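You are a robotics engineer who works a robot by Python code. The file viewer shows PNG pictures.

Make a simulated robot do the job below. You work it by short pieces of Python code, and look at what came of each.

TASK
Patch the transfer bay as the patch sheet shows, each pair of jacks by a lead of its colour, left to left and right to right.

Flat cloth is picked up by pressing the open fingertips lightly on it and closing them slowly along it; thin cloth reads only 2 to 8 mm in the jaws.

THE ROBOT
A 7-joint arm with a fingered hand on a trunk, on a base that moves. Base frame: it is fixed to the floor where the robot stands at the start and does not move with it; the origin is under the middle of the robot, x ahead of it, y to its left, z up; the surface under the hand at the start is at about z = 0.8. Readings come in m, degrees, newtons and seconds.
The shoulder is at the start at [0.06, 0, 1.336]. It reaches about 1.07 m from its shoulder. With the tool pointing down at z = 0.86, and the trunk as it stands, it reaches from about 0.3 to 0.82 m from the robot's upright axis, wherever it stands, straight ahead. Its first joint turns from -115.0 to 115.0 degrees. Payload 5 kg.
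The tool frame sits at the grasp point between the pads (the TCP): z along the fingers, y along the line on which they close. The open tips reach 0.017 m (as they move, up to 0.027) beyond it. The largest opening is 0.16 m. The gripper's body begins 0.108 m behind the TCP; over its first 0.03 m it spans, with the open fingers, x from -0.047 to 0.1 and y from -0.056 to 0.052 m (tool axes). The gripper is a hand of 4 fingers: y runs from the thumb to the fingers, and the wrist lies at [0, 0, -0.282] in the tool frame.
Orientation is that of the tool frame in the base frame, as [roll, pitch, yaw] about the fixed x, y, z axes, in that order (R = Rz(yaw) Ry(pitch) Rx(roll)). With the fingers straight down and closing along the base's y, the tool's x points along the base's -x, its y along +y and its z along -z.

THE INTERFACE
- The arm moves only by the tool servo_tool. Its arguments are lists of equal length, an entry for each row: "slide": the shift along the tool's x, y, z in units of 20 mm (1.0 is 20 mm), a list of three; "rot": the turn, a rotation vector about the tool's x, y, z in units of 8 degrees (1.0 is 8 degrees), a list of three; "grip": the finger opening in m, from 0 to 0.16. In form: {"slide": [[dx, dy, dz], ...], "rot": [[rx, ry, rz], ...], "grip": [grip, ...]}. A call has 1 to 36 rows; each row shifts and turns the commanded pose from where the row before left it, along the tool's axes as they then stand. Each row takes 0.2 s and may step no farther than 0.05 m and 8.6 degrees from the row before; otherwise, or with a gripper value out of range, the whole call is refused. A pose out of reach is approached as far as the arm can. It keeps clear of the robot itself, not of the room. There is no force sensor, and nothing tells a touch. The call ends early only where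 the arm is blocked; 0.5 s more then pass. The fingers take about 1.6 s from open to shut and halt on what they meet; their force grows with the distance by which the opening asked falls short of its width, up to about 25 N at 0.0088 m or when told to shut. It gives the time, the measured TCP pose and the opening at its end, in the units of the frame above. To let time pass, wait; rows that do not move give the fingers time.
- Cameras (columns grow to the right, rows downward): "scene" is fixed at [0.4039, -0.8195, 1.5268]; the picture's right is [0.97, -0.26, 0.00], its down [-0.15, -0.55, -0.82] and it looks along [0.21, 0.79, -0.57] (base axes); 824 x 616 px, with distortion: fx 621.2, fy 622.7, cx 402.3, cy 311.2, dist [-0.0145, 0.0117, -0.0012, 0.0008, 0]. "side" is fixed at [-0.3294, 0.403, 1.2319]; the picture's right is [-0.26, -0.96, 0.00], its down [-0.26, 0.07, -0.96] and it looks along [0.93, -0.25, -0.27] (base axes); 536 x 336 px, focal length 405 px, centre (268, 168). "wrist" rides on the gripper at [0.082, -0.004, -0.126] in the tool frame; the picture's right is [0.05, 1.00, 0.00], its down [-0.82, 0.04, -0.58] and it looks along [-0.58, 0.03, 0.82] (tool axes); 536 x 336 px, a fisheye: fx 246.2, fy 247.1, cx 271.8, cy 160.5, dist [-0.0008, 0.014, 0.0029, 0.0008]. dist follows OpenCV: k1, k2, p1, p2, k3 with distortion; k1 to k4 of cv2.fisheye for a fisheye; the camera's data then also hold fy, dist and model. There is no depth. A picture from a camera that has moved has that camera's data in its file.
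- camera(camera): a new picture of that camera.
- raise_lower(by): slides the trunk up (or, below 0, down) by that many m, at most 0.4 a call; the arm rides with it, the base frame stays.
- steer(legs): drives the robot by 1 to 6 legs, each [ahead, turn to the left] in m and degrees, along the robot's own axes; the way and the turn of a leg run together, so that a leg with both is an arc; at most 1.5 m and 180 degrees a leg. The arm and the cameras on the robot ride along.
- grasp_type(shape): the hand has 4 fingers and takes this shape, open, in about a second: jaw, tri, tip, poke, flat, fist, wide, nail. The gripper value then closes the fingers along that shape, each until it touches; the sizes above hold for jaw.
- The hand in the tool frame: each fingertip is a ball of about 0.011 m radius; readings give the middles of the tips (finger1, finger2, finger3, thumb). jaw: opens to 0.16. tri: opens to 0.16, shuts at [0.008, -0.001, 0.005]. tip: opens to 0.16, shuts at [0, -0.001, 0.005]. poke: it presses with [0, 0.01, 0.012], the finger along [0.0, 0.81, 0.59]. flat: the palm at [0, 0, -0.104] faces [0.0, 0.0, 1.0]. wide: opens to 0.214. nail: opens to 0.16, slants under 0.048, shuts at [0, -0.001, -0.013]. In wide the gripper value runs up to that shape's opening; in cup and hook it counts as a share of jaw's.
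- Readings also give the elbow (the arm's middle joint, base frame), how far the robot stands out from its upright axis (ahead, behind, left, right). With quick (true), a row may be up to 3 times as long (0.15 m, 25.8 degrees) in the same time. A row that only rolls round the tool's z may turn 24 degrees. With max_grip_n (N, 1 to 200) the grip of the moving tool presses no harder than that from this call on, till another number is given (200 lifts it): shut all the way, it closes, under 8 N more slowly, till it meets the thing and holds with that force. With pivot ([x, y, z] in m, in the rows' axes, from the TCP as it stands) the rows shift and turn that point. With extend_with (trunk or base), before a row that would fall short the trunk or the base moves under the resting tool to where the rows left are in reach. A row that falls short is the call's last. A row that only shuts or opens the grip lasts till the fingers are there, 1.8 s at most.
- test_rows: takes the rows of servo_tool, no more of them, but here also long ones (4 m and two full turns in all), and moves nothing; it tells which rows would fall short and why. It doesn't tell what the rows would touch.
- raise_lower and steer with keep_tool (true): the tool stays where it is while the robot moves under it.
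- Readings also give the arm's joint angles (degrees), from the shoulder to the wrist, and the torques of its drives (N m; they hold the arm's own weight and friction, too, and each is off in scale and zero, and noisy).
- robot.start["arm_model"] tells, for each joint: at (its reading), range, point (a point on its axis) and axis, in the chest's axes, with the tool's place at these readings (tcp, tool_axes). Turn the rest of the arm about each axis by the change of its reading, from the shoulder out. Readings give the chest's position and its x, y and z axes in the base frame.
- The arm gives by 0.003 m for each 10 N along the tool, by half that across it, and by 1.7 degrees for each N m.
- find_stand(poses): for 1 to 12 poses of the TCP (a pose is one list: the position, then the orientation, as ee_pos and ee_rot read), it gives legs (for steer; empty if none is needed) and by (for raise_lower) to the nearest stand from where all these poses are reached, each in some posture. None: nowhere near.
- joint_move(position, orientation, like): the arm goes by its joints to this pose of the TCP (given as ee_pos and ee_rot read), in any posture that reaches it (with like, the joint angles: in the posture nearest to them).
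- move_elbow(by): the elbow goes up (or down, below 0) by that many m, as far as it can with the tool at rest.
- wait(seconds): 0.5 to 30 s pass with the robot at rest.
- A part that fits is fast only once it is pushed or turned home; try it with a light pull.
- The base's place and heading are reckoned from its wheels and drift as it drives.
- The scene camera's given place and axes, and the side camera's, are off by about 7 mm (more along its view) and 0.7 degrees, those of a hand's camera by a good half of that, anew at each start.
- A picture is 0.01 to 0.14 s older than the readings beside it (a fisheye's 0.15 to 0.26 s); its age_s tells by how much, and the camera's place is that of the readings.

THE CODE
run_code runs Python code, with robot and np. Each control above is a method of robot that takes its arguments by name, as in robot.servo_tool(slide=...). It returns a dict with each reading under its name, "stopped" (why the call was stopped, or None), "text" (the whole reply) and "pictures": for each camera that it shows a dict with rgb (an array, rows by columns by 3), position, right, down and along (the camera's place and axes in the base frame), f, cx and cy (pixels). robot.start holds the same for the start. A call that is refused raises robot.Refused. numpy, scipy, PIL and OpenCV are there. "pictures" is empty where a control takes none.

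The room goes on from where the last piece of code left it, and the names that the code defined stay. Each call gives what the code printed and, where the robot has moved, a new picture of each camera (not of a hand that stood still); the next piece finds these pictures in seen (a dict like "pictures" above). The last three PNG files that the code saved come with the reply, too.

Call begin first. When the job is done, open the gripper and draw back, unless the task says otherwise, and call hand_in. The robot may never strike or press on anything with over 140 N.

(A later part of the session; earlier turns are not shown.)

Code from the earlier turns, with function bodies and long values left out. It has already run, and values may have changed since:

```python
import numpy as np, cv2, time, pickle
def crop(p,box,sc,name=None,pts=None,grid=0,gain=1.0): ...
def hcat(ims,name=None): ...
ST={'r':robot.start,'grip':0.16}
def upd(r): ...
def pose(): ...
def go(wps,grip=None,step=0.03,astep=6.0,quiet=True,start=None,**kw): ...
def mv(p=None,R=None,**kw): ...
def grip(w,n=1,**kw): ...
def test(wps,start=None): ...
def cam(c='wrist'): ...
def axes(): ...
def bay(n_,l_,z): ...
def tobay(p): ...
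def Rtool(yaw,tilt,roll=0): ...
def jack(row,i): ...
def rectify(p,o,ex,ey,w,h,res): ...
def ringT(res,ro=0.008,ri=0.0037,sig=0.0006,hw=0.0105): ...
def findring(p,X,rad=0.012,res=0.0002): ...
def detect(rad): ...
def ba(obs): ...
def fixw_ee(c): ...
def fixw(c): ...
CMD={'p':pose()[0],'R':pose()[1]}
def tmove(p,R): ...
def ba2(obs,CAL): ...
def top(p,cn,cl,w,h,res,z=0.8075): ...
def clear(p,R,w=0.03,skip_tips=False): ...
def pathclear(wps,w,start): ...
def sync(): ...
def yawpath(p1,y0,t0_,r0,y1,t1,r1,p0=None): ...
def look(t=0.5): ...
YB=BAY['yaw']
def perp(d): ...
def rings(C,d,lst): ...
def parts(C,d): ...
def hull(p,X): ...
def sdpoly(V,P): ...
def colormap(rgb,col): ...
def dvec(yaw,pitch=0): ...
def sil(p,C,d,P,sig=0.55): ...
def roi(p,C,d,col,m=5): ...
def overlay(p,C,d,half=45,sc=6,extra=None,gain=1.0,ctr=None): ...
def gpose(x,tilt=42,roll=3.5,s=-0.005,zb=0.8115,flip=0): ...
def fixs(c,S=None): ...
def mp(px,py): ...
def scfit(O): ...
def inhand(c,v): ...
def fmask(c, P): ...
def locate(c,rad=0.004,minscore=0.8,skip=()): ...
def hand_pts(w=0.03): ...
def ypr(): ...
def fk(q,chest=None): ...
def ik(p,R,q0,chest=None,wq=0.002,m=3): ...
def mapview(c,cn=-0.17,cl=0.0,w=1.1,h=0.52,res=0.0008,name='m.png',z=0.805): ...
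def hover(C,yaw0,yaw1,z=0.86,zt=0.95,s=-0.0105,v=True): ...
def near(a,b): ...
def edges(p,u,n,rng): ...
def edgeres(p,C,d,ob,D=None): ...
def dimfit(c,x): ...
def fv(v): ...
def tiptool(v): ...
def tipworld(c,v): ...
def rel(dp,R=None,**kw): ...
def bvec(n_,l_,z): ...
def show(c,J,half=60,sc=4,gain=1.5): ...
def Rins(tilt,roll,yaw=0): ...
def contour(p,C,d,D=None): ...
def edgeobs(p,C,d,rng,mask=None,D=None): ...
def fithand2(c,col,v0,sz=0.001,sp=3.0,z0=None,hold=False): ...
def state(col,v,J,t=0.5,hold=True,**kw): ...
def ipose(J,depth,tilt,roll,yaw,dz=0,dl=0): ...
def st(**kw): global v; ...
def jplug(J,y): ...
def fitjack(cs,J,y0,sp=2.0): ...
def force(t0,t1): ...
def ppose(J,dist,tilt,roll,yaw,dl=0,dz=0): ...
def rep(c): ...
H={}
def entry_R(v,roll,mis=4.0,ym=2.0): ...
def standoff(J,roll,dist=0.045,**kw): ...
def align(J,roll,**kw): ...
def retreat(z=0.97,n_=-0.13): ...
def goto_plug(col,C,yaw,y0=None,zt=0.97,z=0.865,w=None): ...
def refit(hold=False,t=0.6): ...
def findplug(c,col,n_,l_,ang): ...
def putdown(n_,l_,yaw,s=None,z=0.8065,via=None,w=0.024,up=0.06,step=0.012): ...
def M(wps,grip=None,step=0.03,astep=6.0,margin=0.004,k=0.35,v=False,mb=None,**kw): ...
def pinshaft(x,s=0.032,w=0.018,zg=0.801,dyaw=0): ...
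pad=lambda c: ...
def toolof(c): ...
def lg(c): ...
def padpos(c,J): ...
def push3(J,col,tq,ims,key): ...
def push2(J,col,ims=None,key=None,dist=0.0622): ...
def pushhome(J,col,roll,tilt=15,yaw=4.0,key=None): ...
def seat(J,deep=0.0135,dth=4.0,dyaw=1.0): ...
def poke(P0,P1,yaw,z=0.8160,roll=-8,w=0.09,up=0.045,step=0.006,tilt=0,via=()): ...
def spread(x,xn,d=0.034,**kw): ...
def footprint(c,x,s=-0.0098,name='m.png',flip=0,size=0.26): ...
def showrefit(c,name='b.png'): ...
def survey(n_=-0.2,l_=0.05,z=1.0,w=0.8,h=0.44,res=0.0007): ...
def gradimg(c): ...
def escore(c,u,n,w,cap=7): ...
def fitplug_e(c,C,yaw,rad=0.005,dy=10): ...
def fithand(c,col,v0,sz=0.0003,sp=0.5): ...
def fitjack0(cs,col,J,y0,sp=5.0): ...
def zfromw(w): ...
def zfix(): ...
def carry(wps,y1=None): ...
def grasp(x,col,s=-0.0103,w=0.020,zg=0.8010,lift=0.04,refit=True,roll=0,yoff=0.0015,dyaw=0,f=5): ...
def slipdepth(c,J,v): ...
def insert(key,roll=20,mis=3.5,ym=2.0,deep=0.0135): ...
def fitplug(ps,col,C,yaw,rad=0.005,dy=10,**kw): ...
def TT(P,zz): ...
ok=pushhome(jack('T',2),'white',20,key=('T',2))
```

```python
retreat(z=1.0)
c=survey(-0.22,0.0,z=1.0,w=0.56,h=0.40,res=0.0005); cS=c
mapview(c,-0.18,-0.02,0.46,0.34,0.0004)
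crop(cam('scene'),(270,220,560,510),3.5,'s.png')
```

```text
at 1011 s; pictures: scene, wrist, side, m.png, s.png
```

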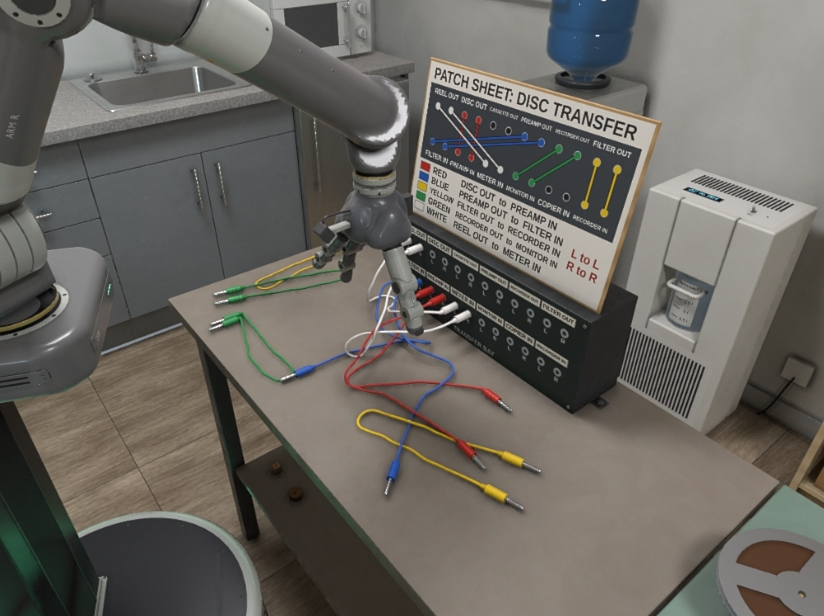

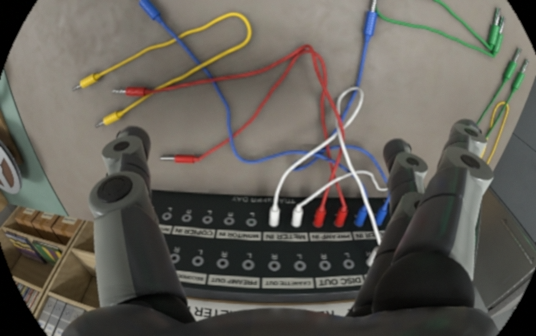

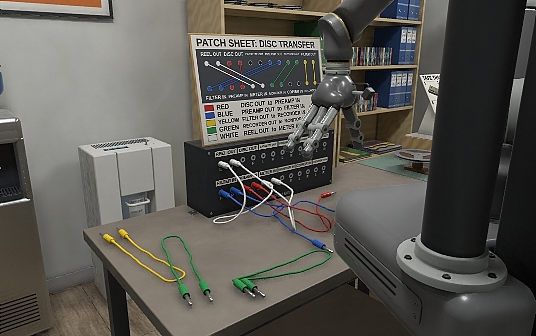

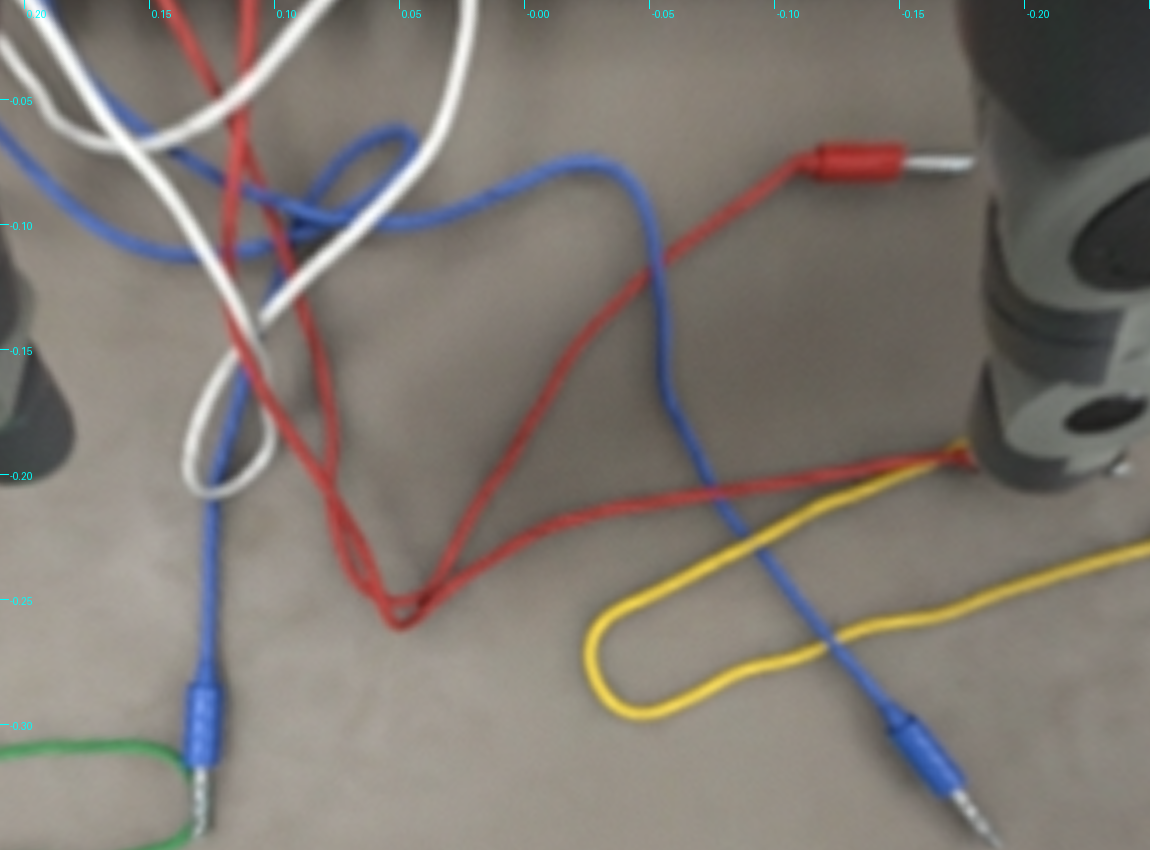

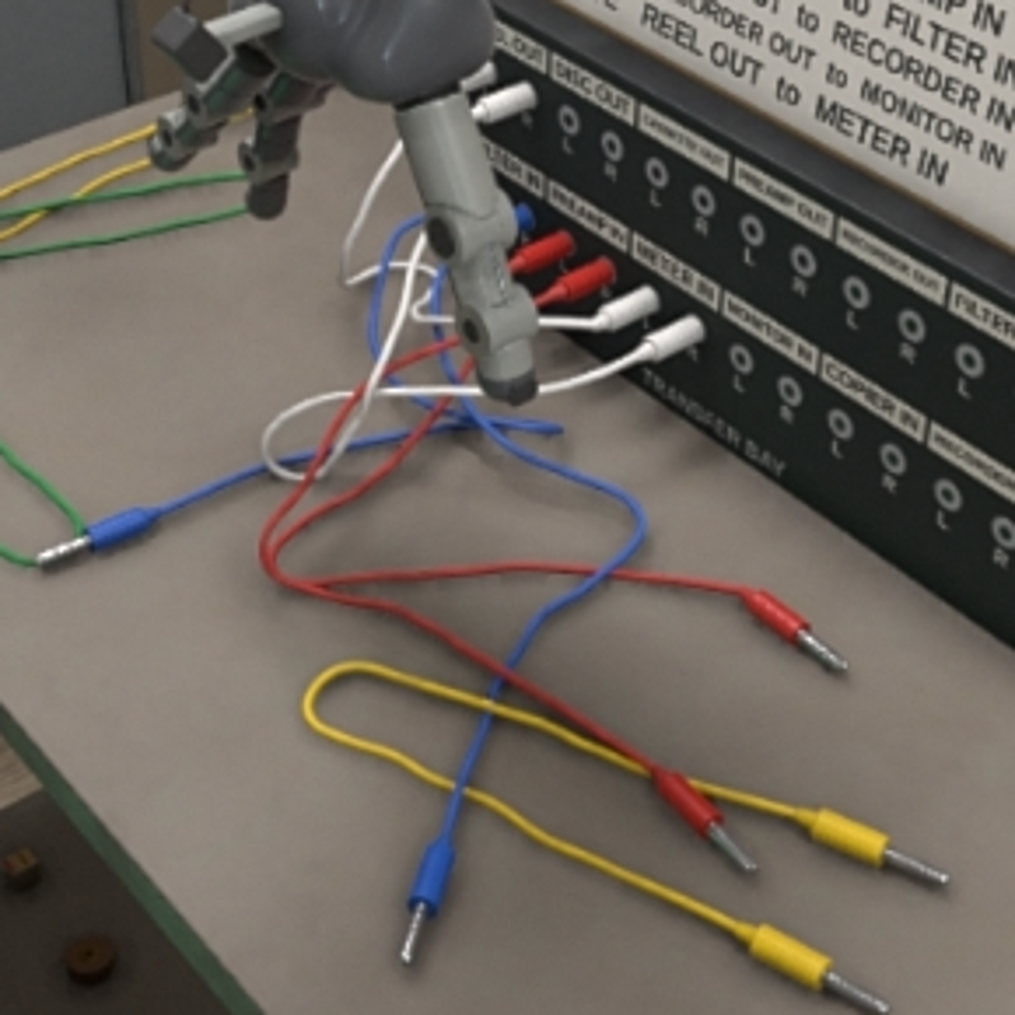

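```python
x=findplug(cS,'red',-0.0745,-0.134,0)
R=Rtool(YB-10,18,-6); f=np.array([0,0.045+0.0105,0.006])
P0=bay(-0.050,-0.131,0.816)-R@f
print(clear(P0,R,0.09), ik(P0,R,ST['r']['joint angles']))
print(test([(P0+[0,0,0.06],R),(P0,R)],(CMD['p'],CMD['R'])))
```

```text
red [-0.0767 -0.1317] yaw -66.9 e 0.00
[0.0075 0.0046 0.0734] (array([ 37.2,  65.6,  44. ,  77.3, -72.2,  46.1, -91.5]), 0.0)
{'stopped': None, 'text': 'every row is in reach\nfingertips at the last pose, as now bent (base frame): [[0.734, -0.02, 0.819], [0.776, -0.047, 0.812], [0.789, -0.005, 0.837], [0.816, -0.224, 0.832]]', 'every row is in reach': '', 'fingertips at the last pose, as now bent (base frame)': [[0.734, -0.02, 0.819], [0.776, -0.047, 0.812], [0.789, -0.005, 0.837], [0.816, -0.224, 0.832]], 'pictures': {}}
at 1011 s; pictures: scene, wrist, side
```

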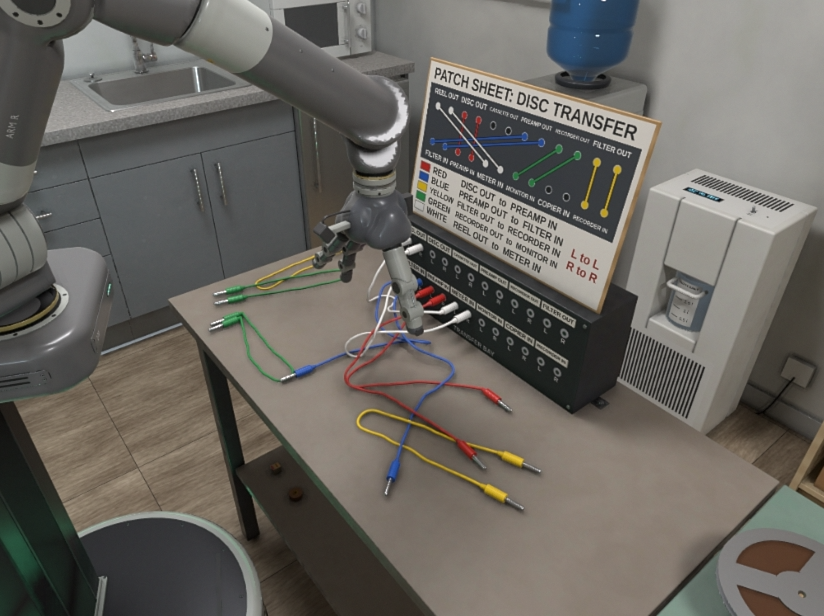

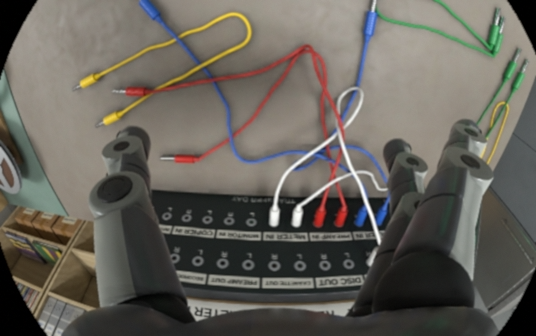

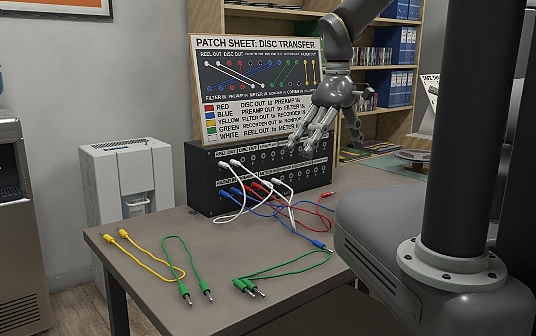

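```python
M([(bay(-0.13,-0.16,0.93),Rtool(YB,0))],grip=0.09,max_grip_n=200)
poke(bay(-0.054,-0.129,0),bay(-0.135,-0.129,0),YB,z=0.8150,roll=-3,tilt=12)
M([(bay(-0.15,-0.13,0.885),Rtool(YB,0))]); c=look(); mapview(c,-0.17,-0.13,0.3,0.24,0.0004)
```

```text
poke z err 0.3 -0.9
at 1021 s; pictures: scene, wrist, side, m.png
```

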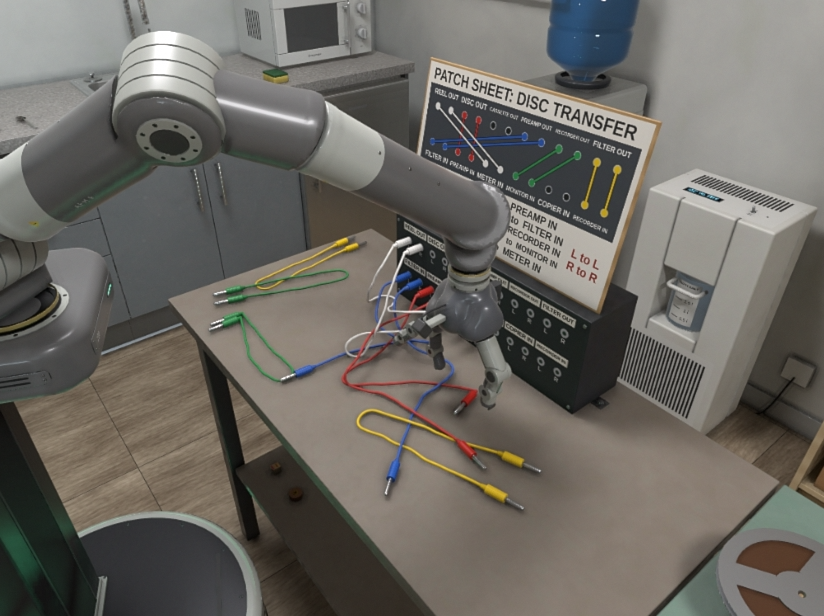

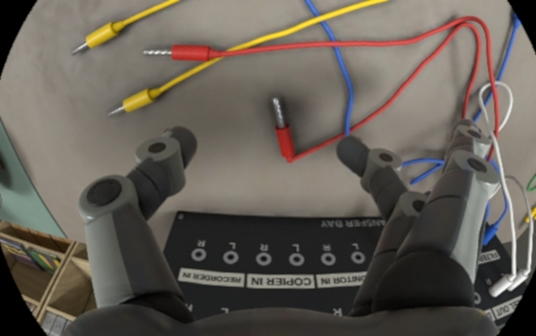

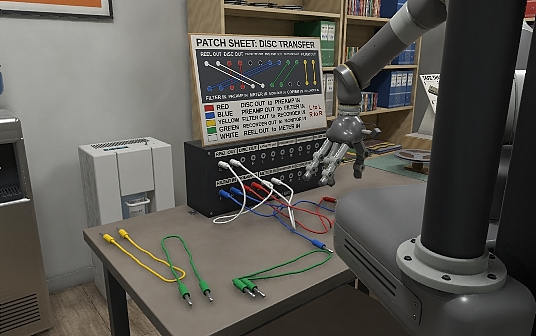

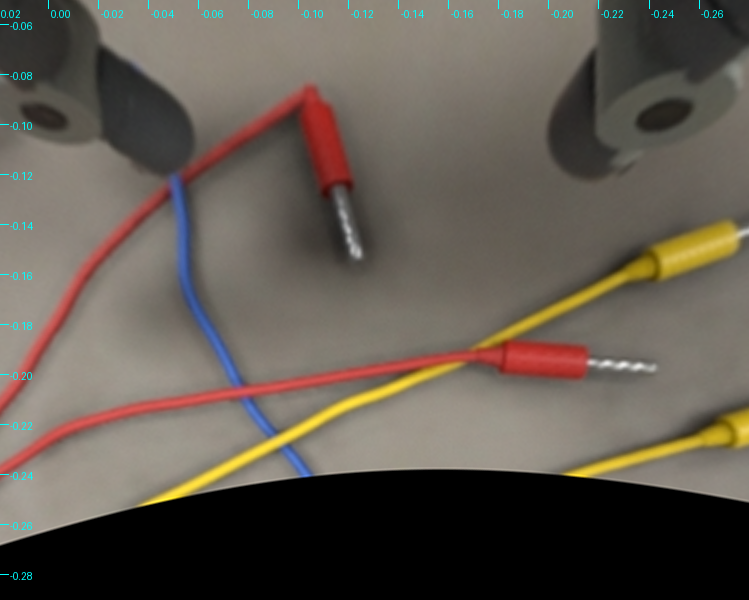

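```python
x=findplug(c,'red',-0.110,-0.112,-75); x[3]=near(x[3],-140) if False else x[3]
print(x[3])
yw=x[3]+12; R=Rtool(yw,0); p=x[:3]+dvec(x[3])*0.032; p[2]=0.801; print(clear(p,R,0.018),clear(p+[0,0,0.06],R,0.018))
p0=CMD['p'].copy(); p0[2]=0.95; P=p.copy(); P[2]=0.95
W=[(p0,None)]+yawpath(bay(-0.22,-0.12,0.95),YB,0,0,yw,0,0,p0=p0)+[(P,None)]
M(W,v=True,grip=0.018,max_grip_n=200); H['yaw']=yw
P=P.copy(); P[2]=0.86; M([(P,None)],v=True); c=look(); x,e=fitplug([c],'red',x[:3],x[3]); print(tobay(x[:3]),x[3],e)
footprint(c,np.r_[x[:3]+dvec(x[3])*0.032,yw],s=0)
```

```text
red [-0.1126 -0.1114] yaw -140.9 e 0.05
-140.91468626259984
[0.001  0.038  0.0686] [0.061  0.0385 0.0534]
bay [-0.1406 -0.1185  0.9514] err [1.9 2.7 1.4] ang 0.37 w 0.0178 q [18.3, 43.6, 13.8, 79.8, -30.0, 68.4, 18.2]
bay [-0.142  -0.1202  0.8601] err [1.3 0.6 0.1] ang 0.12 w 0.0178 q [17.6, 50.9, 12.5, 81.2, -28.2, 57.8, 22.3]
[-0.1124 -0.1126  0.8078] -140.92293627432687 0.015053885463117422
at 1031 s; pictures: scene, wrist, side, m.png
```

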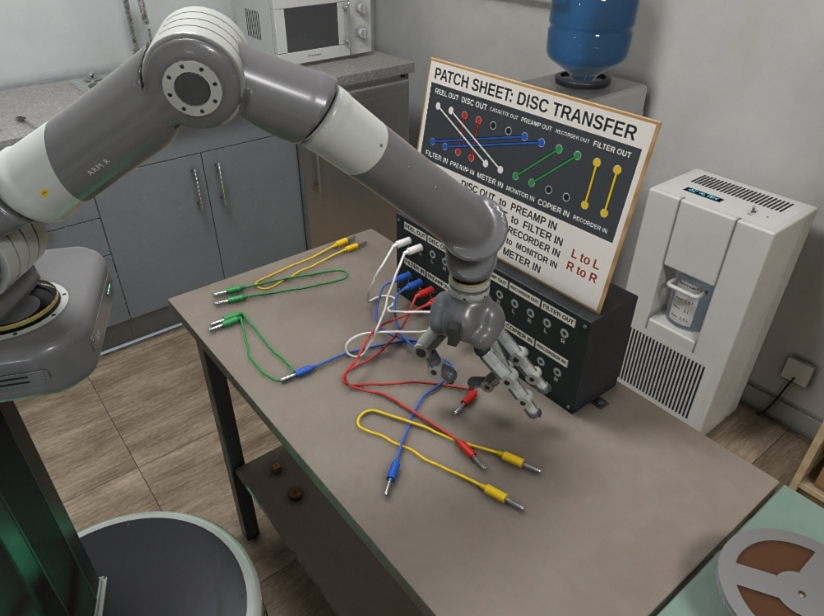

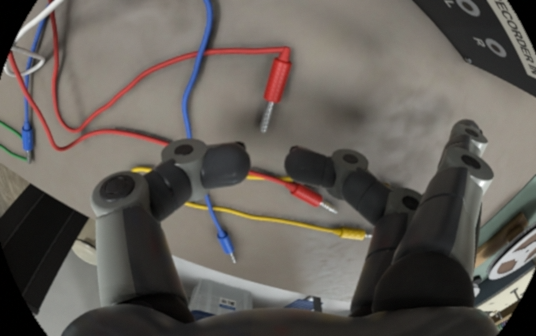

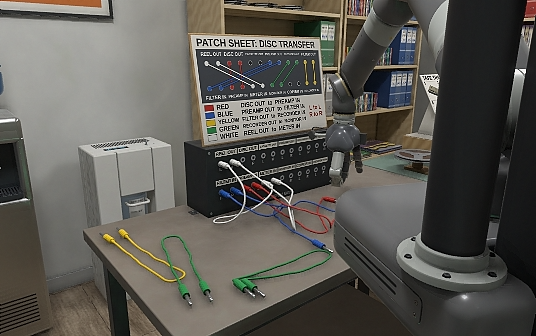

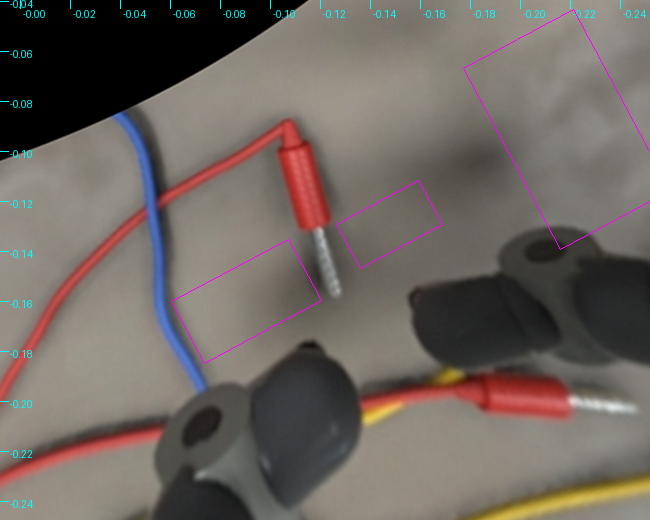

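```python
pinshaft(x,s=0.032,w=0.018,dyaw=12)
c=putdown(-0.146,-0.122,-117,z=0.802,w=0.022)
x=findplug(c,'red',-0.146,-0.122,-50); footprint(c,x)
```

```text
z 0.8019 0.8035887748318267 w 0.0 0.0 [[0.0002, 0.0077, -0.0119], [-0.0005, -0.0135, -0.0134]]
red [-0.1422 -0.1221] yaw -120.7 e 0.02
at 1044 s; pictures: scene, wrist, side, a.png, m.png
```

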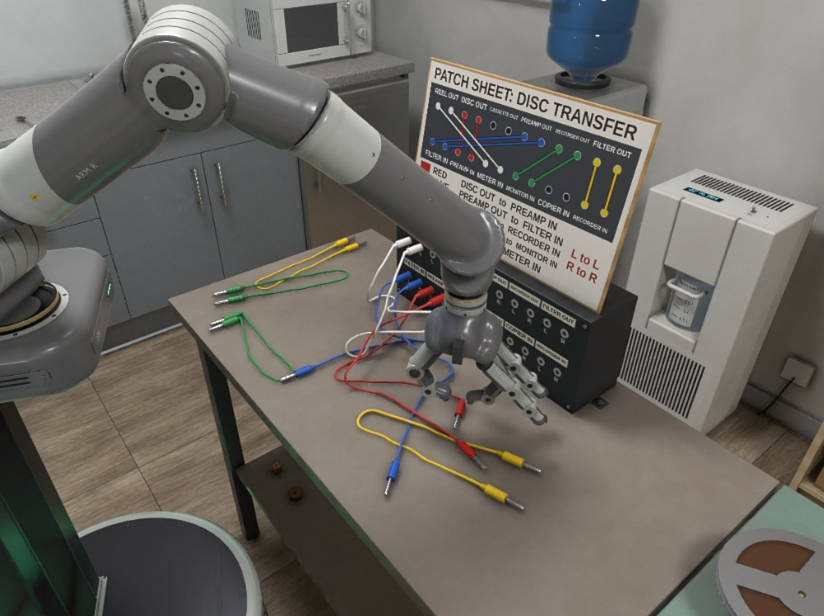

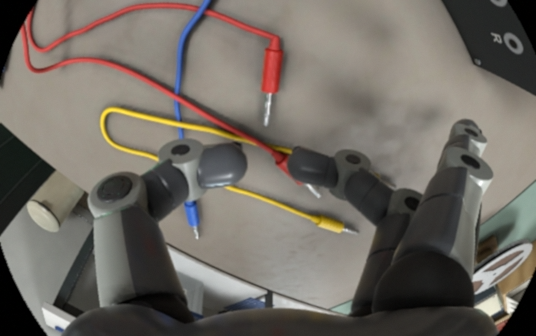

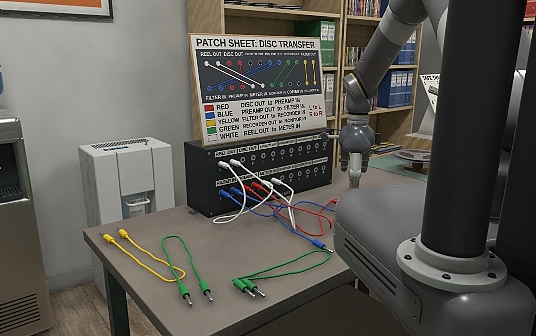

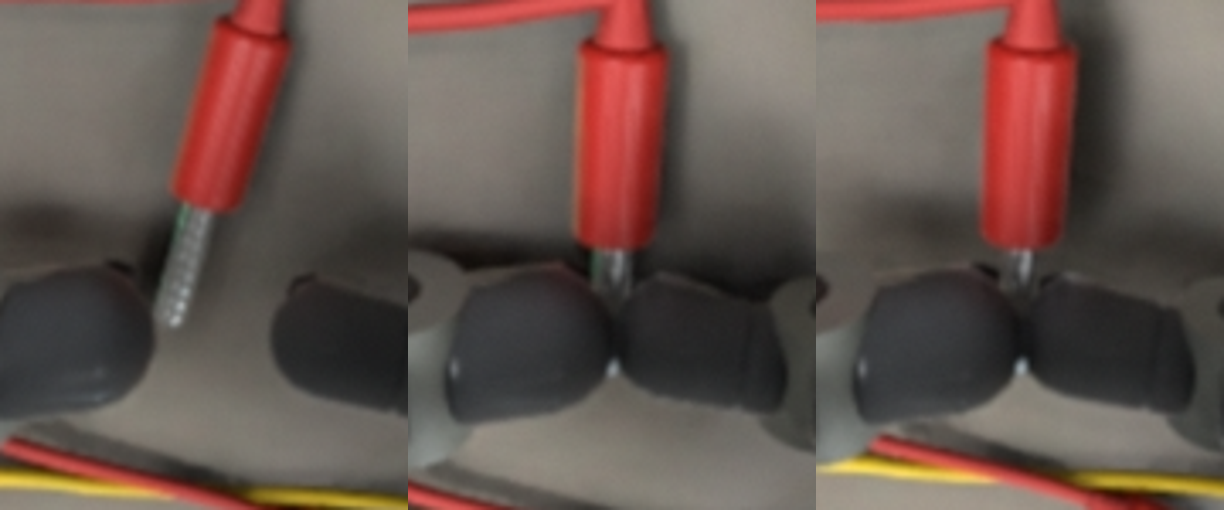

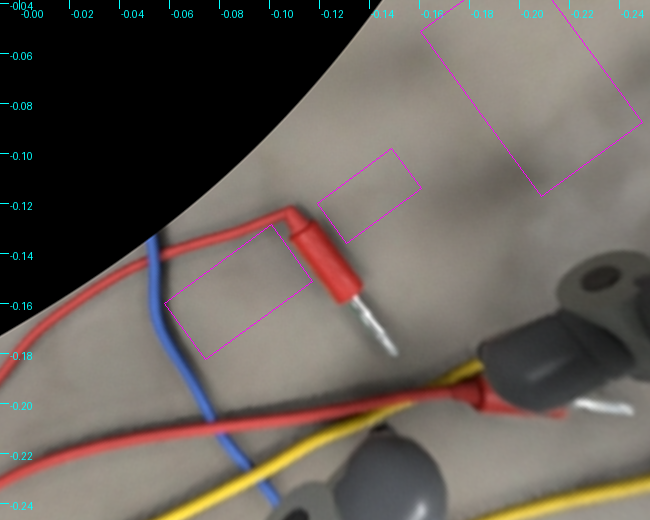

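```python
ok=grasp(x,'red')
if ok: ok=carry([(-0.18,-0.09,0.89,-110),(-0.22,-0.02,0.95,-50)])
```

```text
refit [0.4 0.8] -0.4 0.06
z down 0.8008 shut 0.8035  w 0.0056 0.0057 z0 -5.3 q [18.5, 53.3, 14.9, 79.9, -31.0, 57.0, 17.1]
in hand [-11.74  -0.88  -5.45  -0.64   0.61] tip [-56.9  -1.4  -5.9] 1.11
bay [-0.221  -0.0227  0.949 ] err [ 0.1 -2.9 -1. ] ang 0.32 w 0.0044 q [32.5, 32.3, 34.4, 106.4, -38.8, 56.6, -41.0]
refit [-10.84  -0.7   -5.52   0.37   1.41] tip [-56.   -0.4  -6.6] e 0.98 w 0.0044
tip moved 1.5 mm
at 1059 s; pictures: scene, wrist, side, a.png, d.png
```

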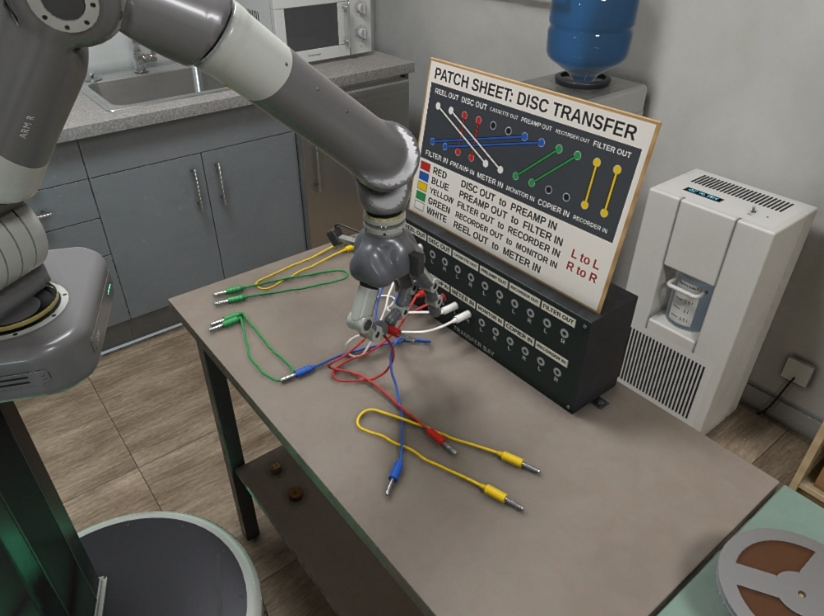

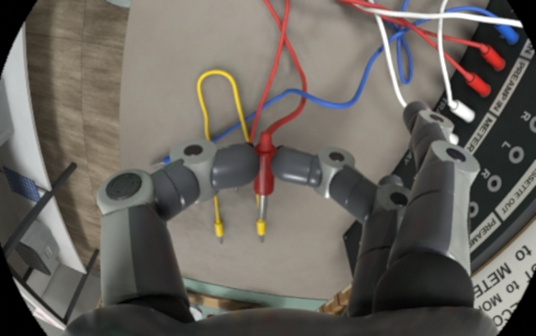

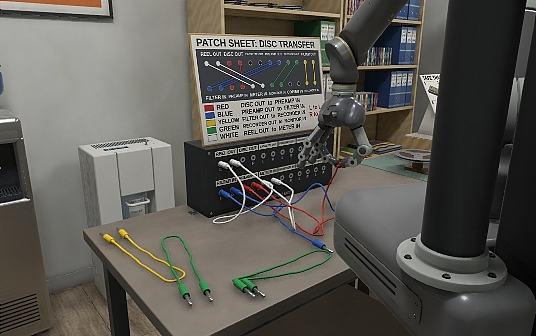

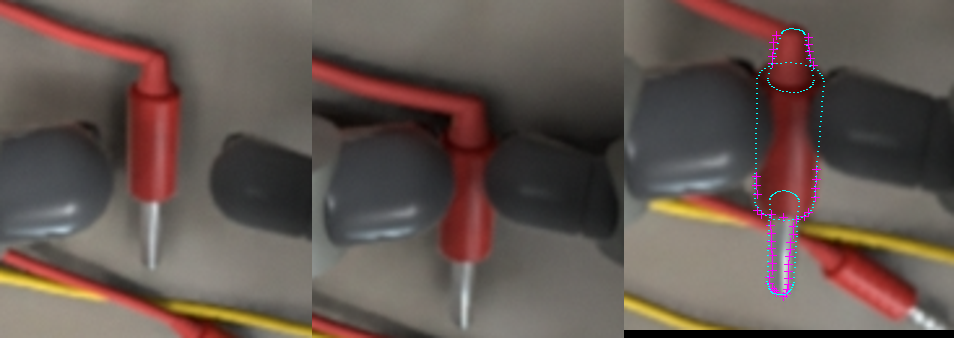

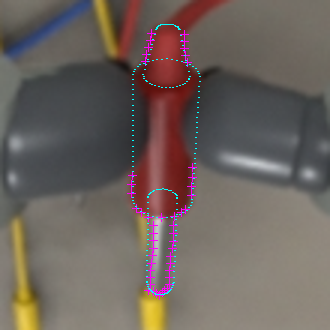

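```python
ok=carry([(-0.20,0.06,0.975,-5),(-0.16,0.126,0.98,YB)])
hcat([crop(cam('scene'),(280,230,500,470),3.5),crop(cam('side'),(200,130,350,270),6)],'s.png')
```

```text
bay [-0.1611  0.1239  0.979 ] err [-0.2 -2.3 -1. ] ang 0.40 w 0.0044 q [26.3, 35.9, 50.3, 103.8, -50.5, 65.6, -93.3]
refit [-12.79  -1.15  -5.34  -0.02  -0.17] tip [-58.   -1.2  -5.2] e 1.19 w 0.0044
tip moved 1.9 mm
at 1064 s; pictures: scene, wrist, side, d.png, s.png
```

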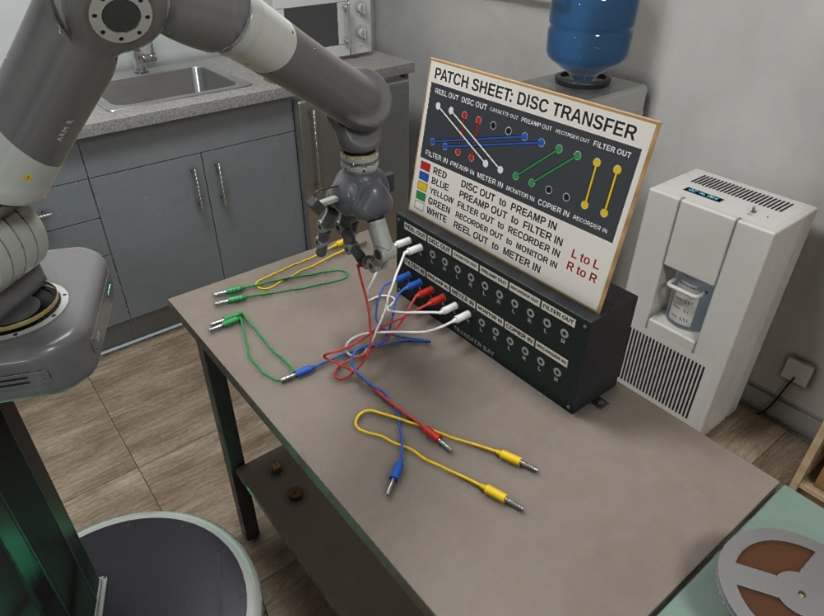

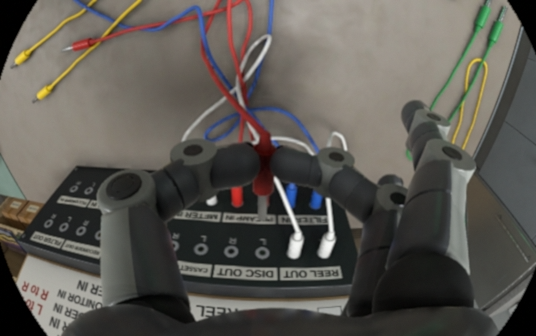

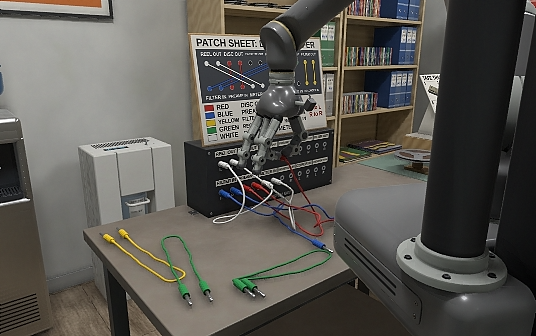

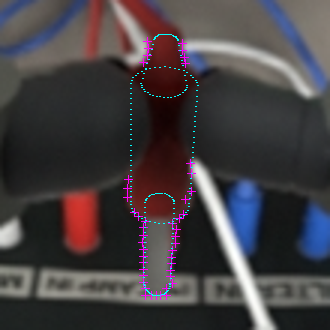

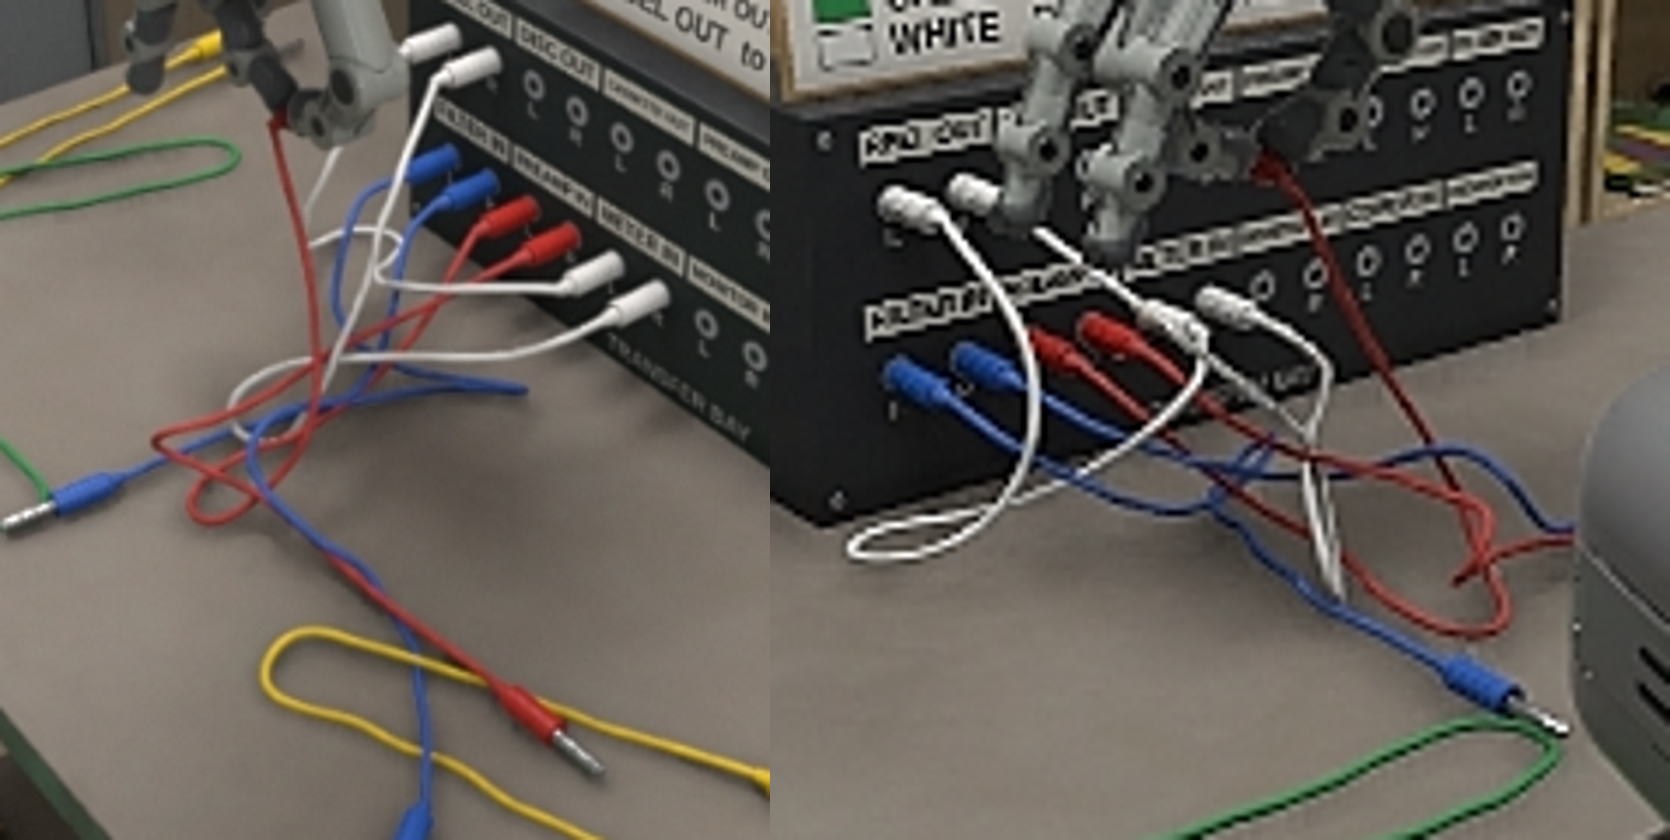

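```python
ok=insert(('T',3),roll=20)
```

```text
bay [-0.1009  0.1282  0.9401] err [ 0.8  0.5 -0.4] ang 0.26 w 0.0041 q [31.7, 52.7, 54.2, 91.3, -42.2, 65.2, -108.3]
tip [[-13.8, -0.2, -1.0], [-10.0, 0.3, 0.2], [-4.5, 0.4, 1.0], [-0.0, -0.2, -0.4], [3.9, -0.1, 0.2]] [ 5.8 -0.2 -0. ] v [-11.88  -1.18  -5.41  -0.02   0.41] rings 7
entered: F [ 0.  -0.7  0.3] slip 0.5 depth 5.3
seat: F [0.7 0.  1.1] slip 0.3 depth 8.9 off [ 0.3 -0.8 -4.1] clear 10.3
seat: F [3.6 1.  1.1] slip 1.0 depth 11.5 off [ 0.2 -0.4 -2.8] clear 7.1
SEATED
at 1079 s; pictures: scene, wrist, side, b.png
```

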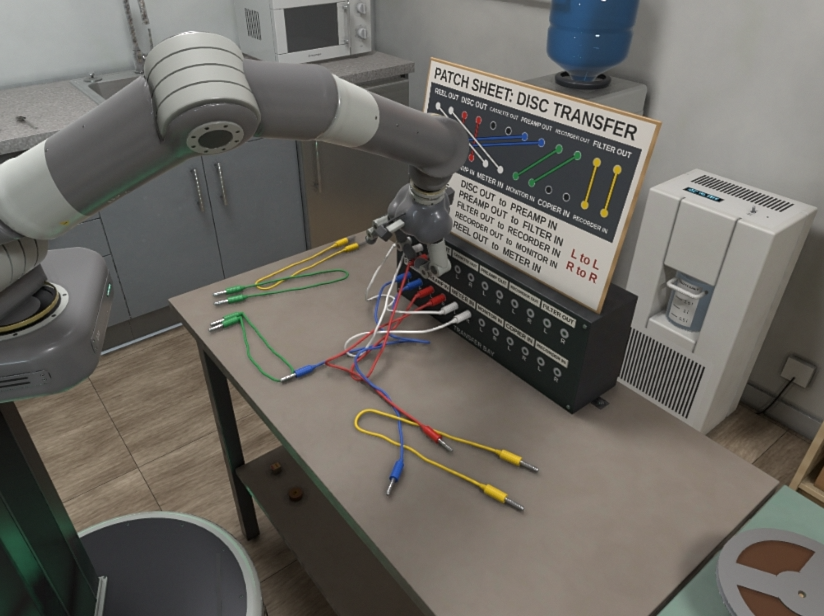

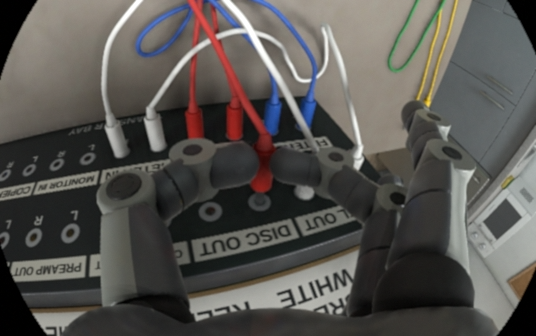

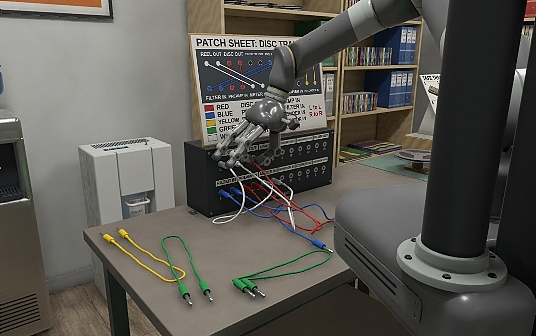

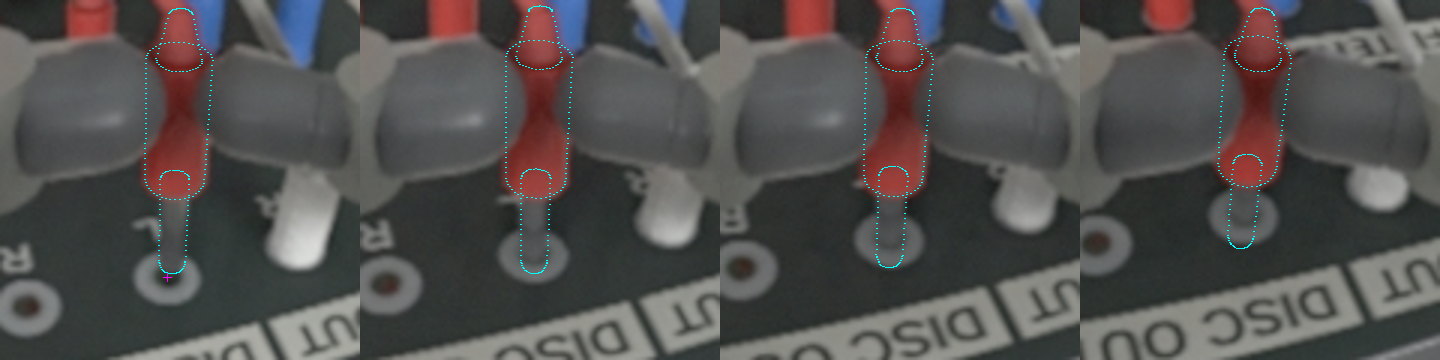

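```python
ok=pushhome(jack('T',3),'red',20,key=('T',3)); print(ok)
if ok:
    retreat(z=1.0); cS=survey(-0.24,-0.02,z=1.0); mapview(cS,-0.21,-0.02,0.6,0.40,0.0005)
```

```text
released: depth 9.9 yaw 0.2 e 0.26
start: pad [-54.1   0.6  -0.2] F [1.6 0.1 1.1] w 0.0016
push (pad,F,w) [(-49.0, 7.9, 0.0017), (-41.2, 9.8, 0.0019), (-39.8, 17.5, 0.0022), (-39.4, 22.4, 0.0023)] lat [-0.2 -0.3]
final depth 29.5 e 0.29
True
at 1109 s; pictures: scene, wrist, side, c.png, m.png
```

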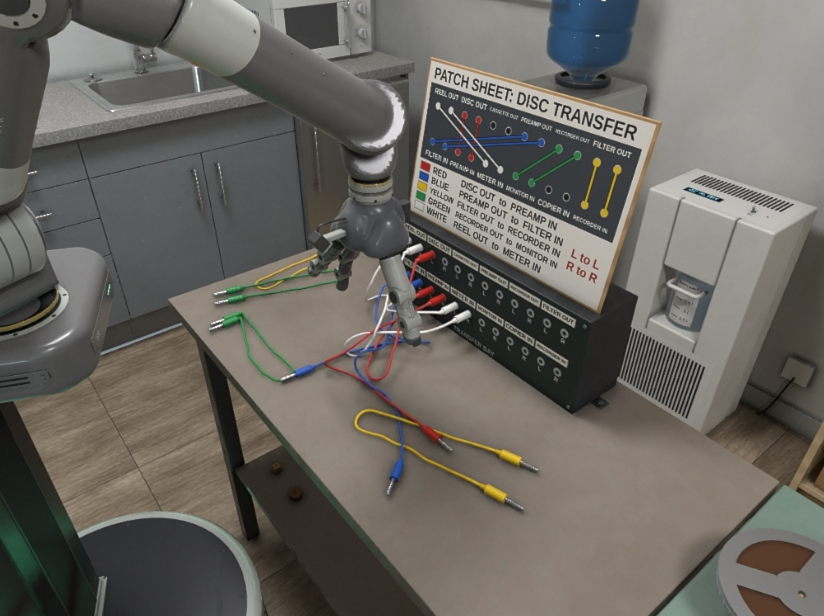

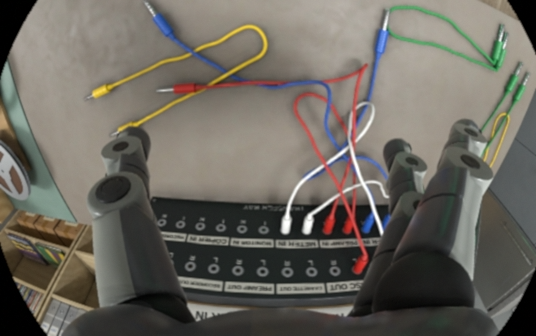

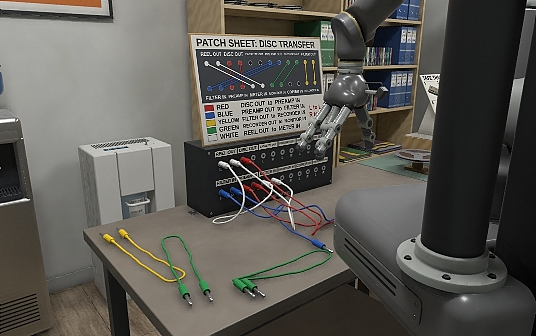

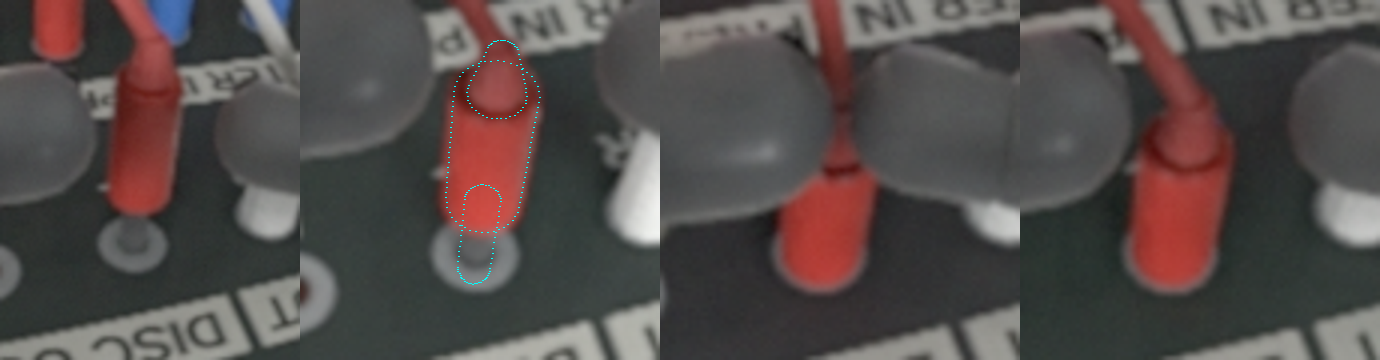

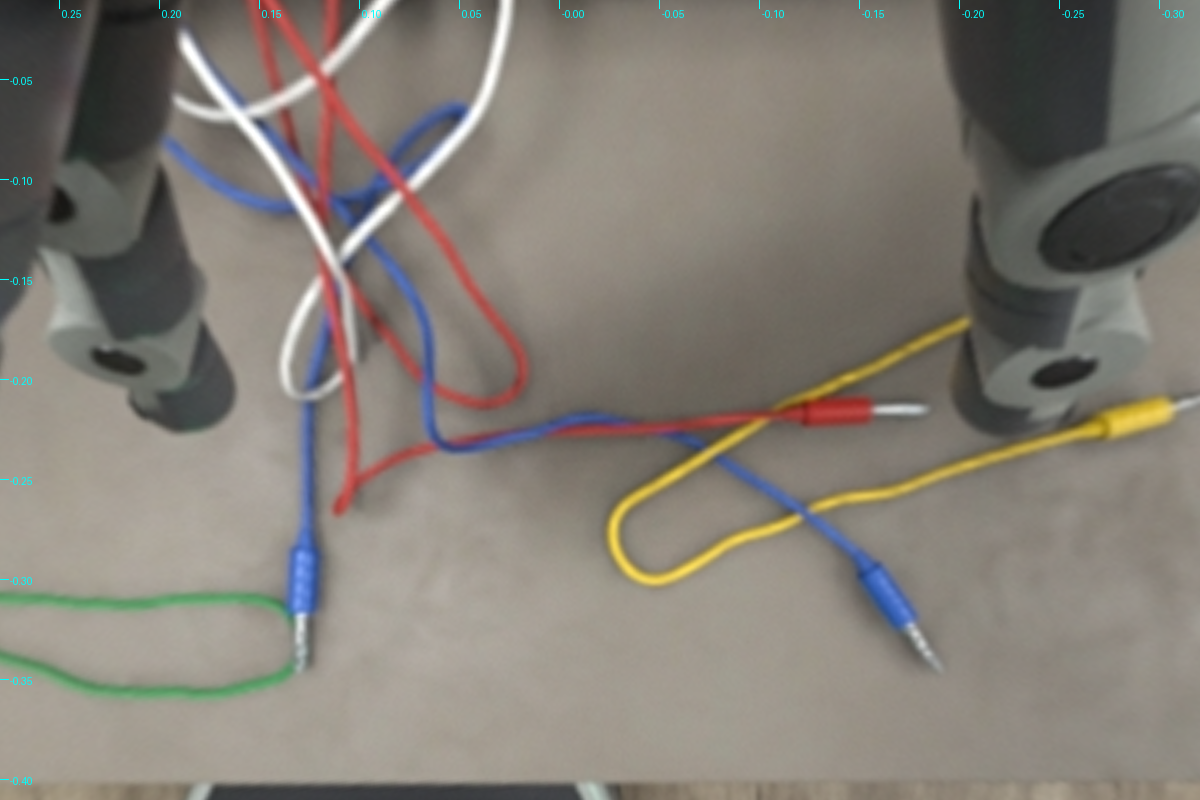

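```python
def plugclear(p,R,w,key):
    P=hand_pts(w); X=p+P[:,:3]@R.T; J=jack(*key); n,l=axes()
    t=np.clip(-((X-J)@n),0,0.042); Q=J-t[:,None]*n
    return float((np.linalg.norm(X-Q,axis=1)-P[:,3]-0.0065).min())
for roll in (10,15,20,25):
    out=[]
    for k in (2,3,4,5,6):
        J=jack('B',7); d=[]
        for dep in (-0.045,-0.02,0,0.0135):
            R=Rins(7,roll,2); p=J+bvec(dep,0,0)-R@np.array([-0.056,-0.001,-0.005]); d.append(plugclear(p,R,0.005,('T',k))); d.append(plugclear(p,R,0.022,('T',k)))
        for dist in (0.062,0.05,0.037):
            p,R=ppose(J,dist,15,roll,4); d+= [plugclear(p,R,0.005,('T',k)),plugclear(p,R,0.022,('T',k))]
        out.append(round(min(d)*1000,1))
    print(roll,out)
```

```text
10 [58.2, 37.1, 20.6, 0.1, -0.1]
15 [54.0, 28.8, 15.3, -5.5, 6.5]
20 [52.3, 22.7, 9.4, -6.2, 6.7]
25 [53.3, 20.1, 2.6, -1.5, -0.9]
at 1109 s; pictures: none, as the robot has not moved
```

```python
x=findplug(cS,'red',-0.215,-0.139,1)
p0=CMD['p'].copy()
M(yawpath(bay(-0.24,-0.18,0.90),YB,0,0,-67,0,0,p0=p0),grip=0.09,max_grip_n=200); H['yaw']=-67
poke(bay(-0.197,-0.185,0),bay(-0.125,-0.150,0),-67,z=0.8135,roll=-3)
x=goto_plug('red',x[:3],x[3],w=0.09,z=0.875,zt=0.875); footprint(H['c'],x)
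```

```text
red [-0.2163 -0.1364] yaw -65.3 e 0.00
poke z err -1.5 -2.6
bay [-0.2166 -0.1242  0.8754] err [-0.6  1.6  0.4] ang 0.33 w 0.0895 q [31.7, 44.2, 24.6, 95.6, -38.4, 53.0, -34.7]
red at [-0.2097 -0.1351  0.8078] yaw -55.1 e 0.30
at 1121 s; pictures: scene, wrist, side, m.png
```

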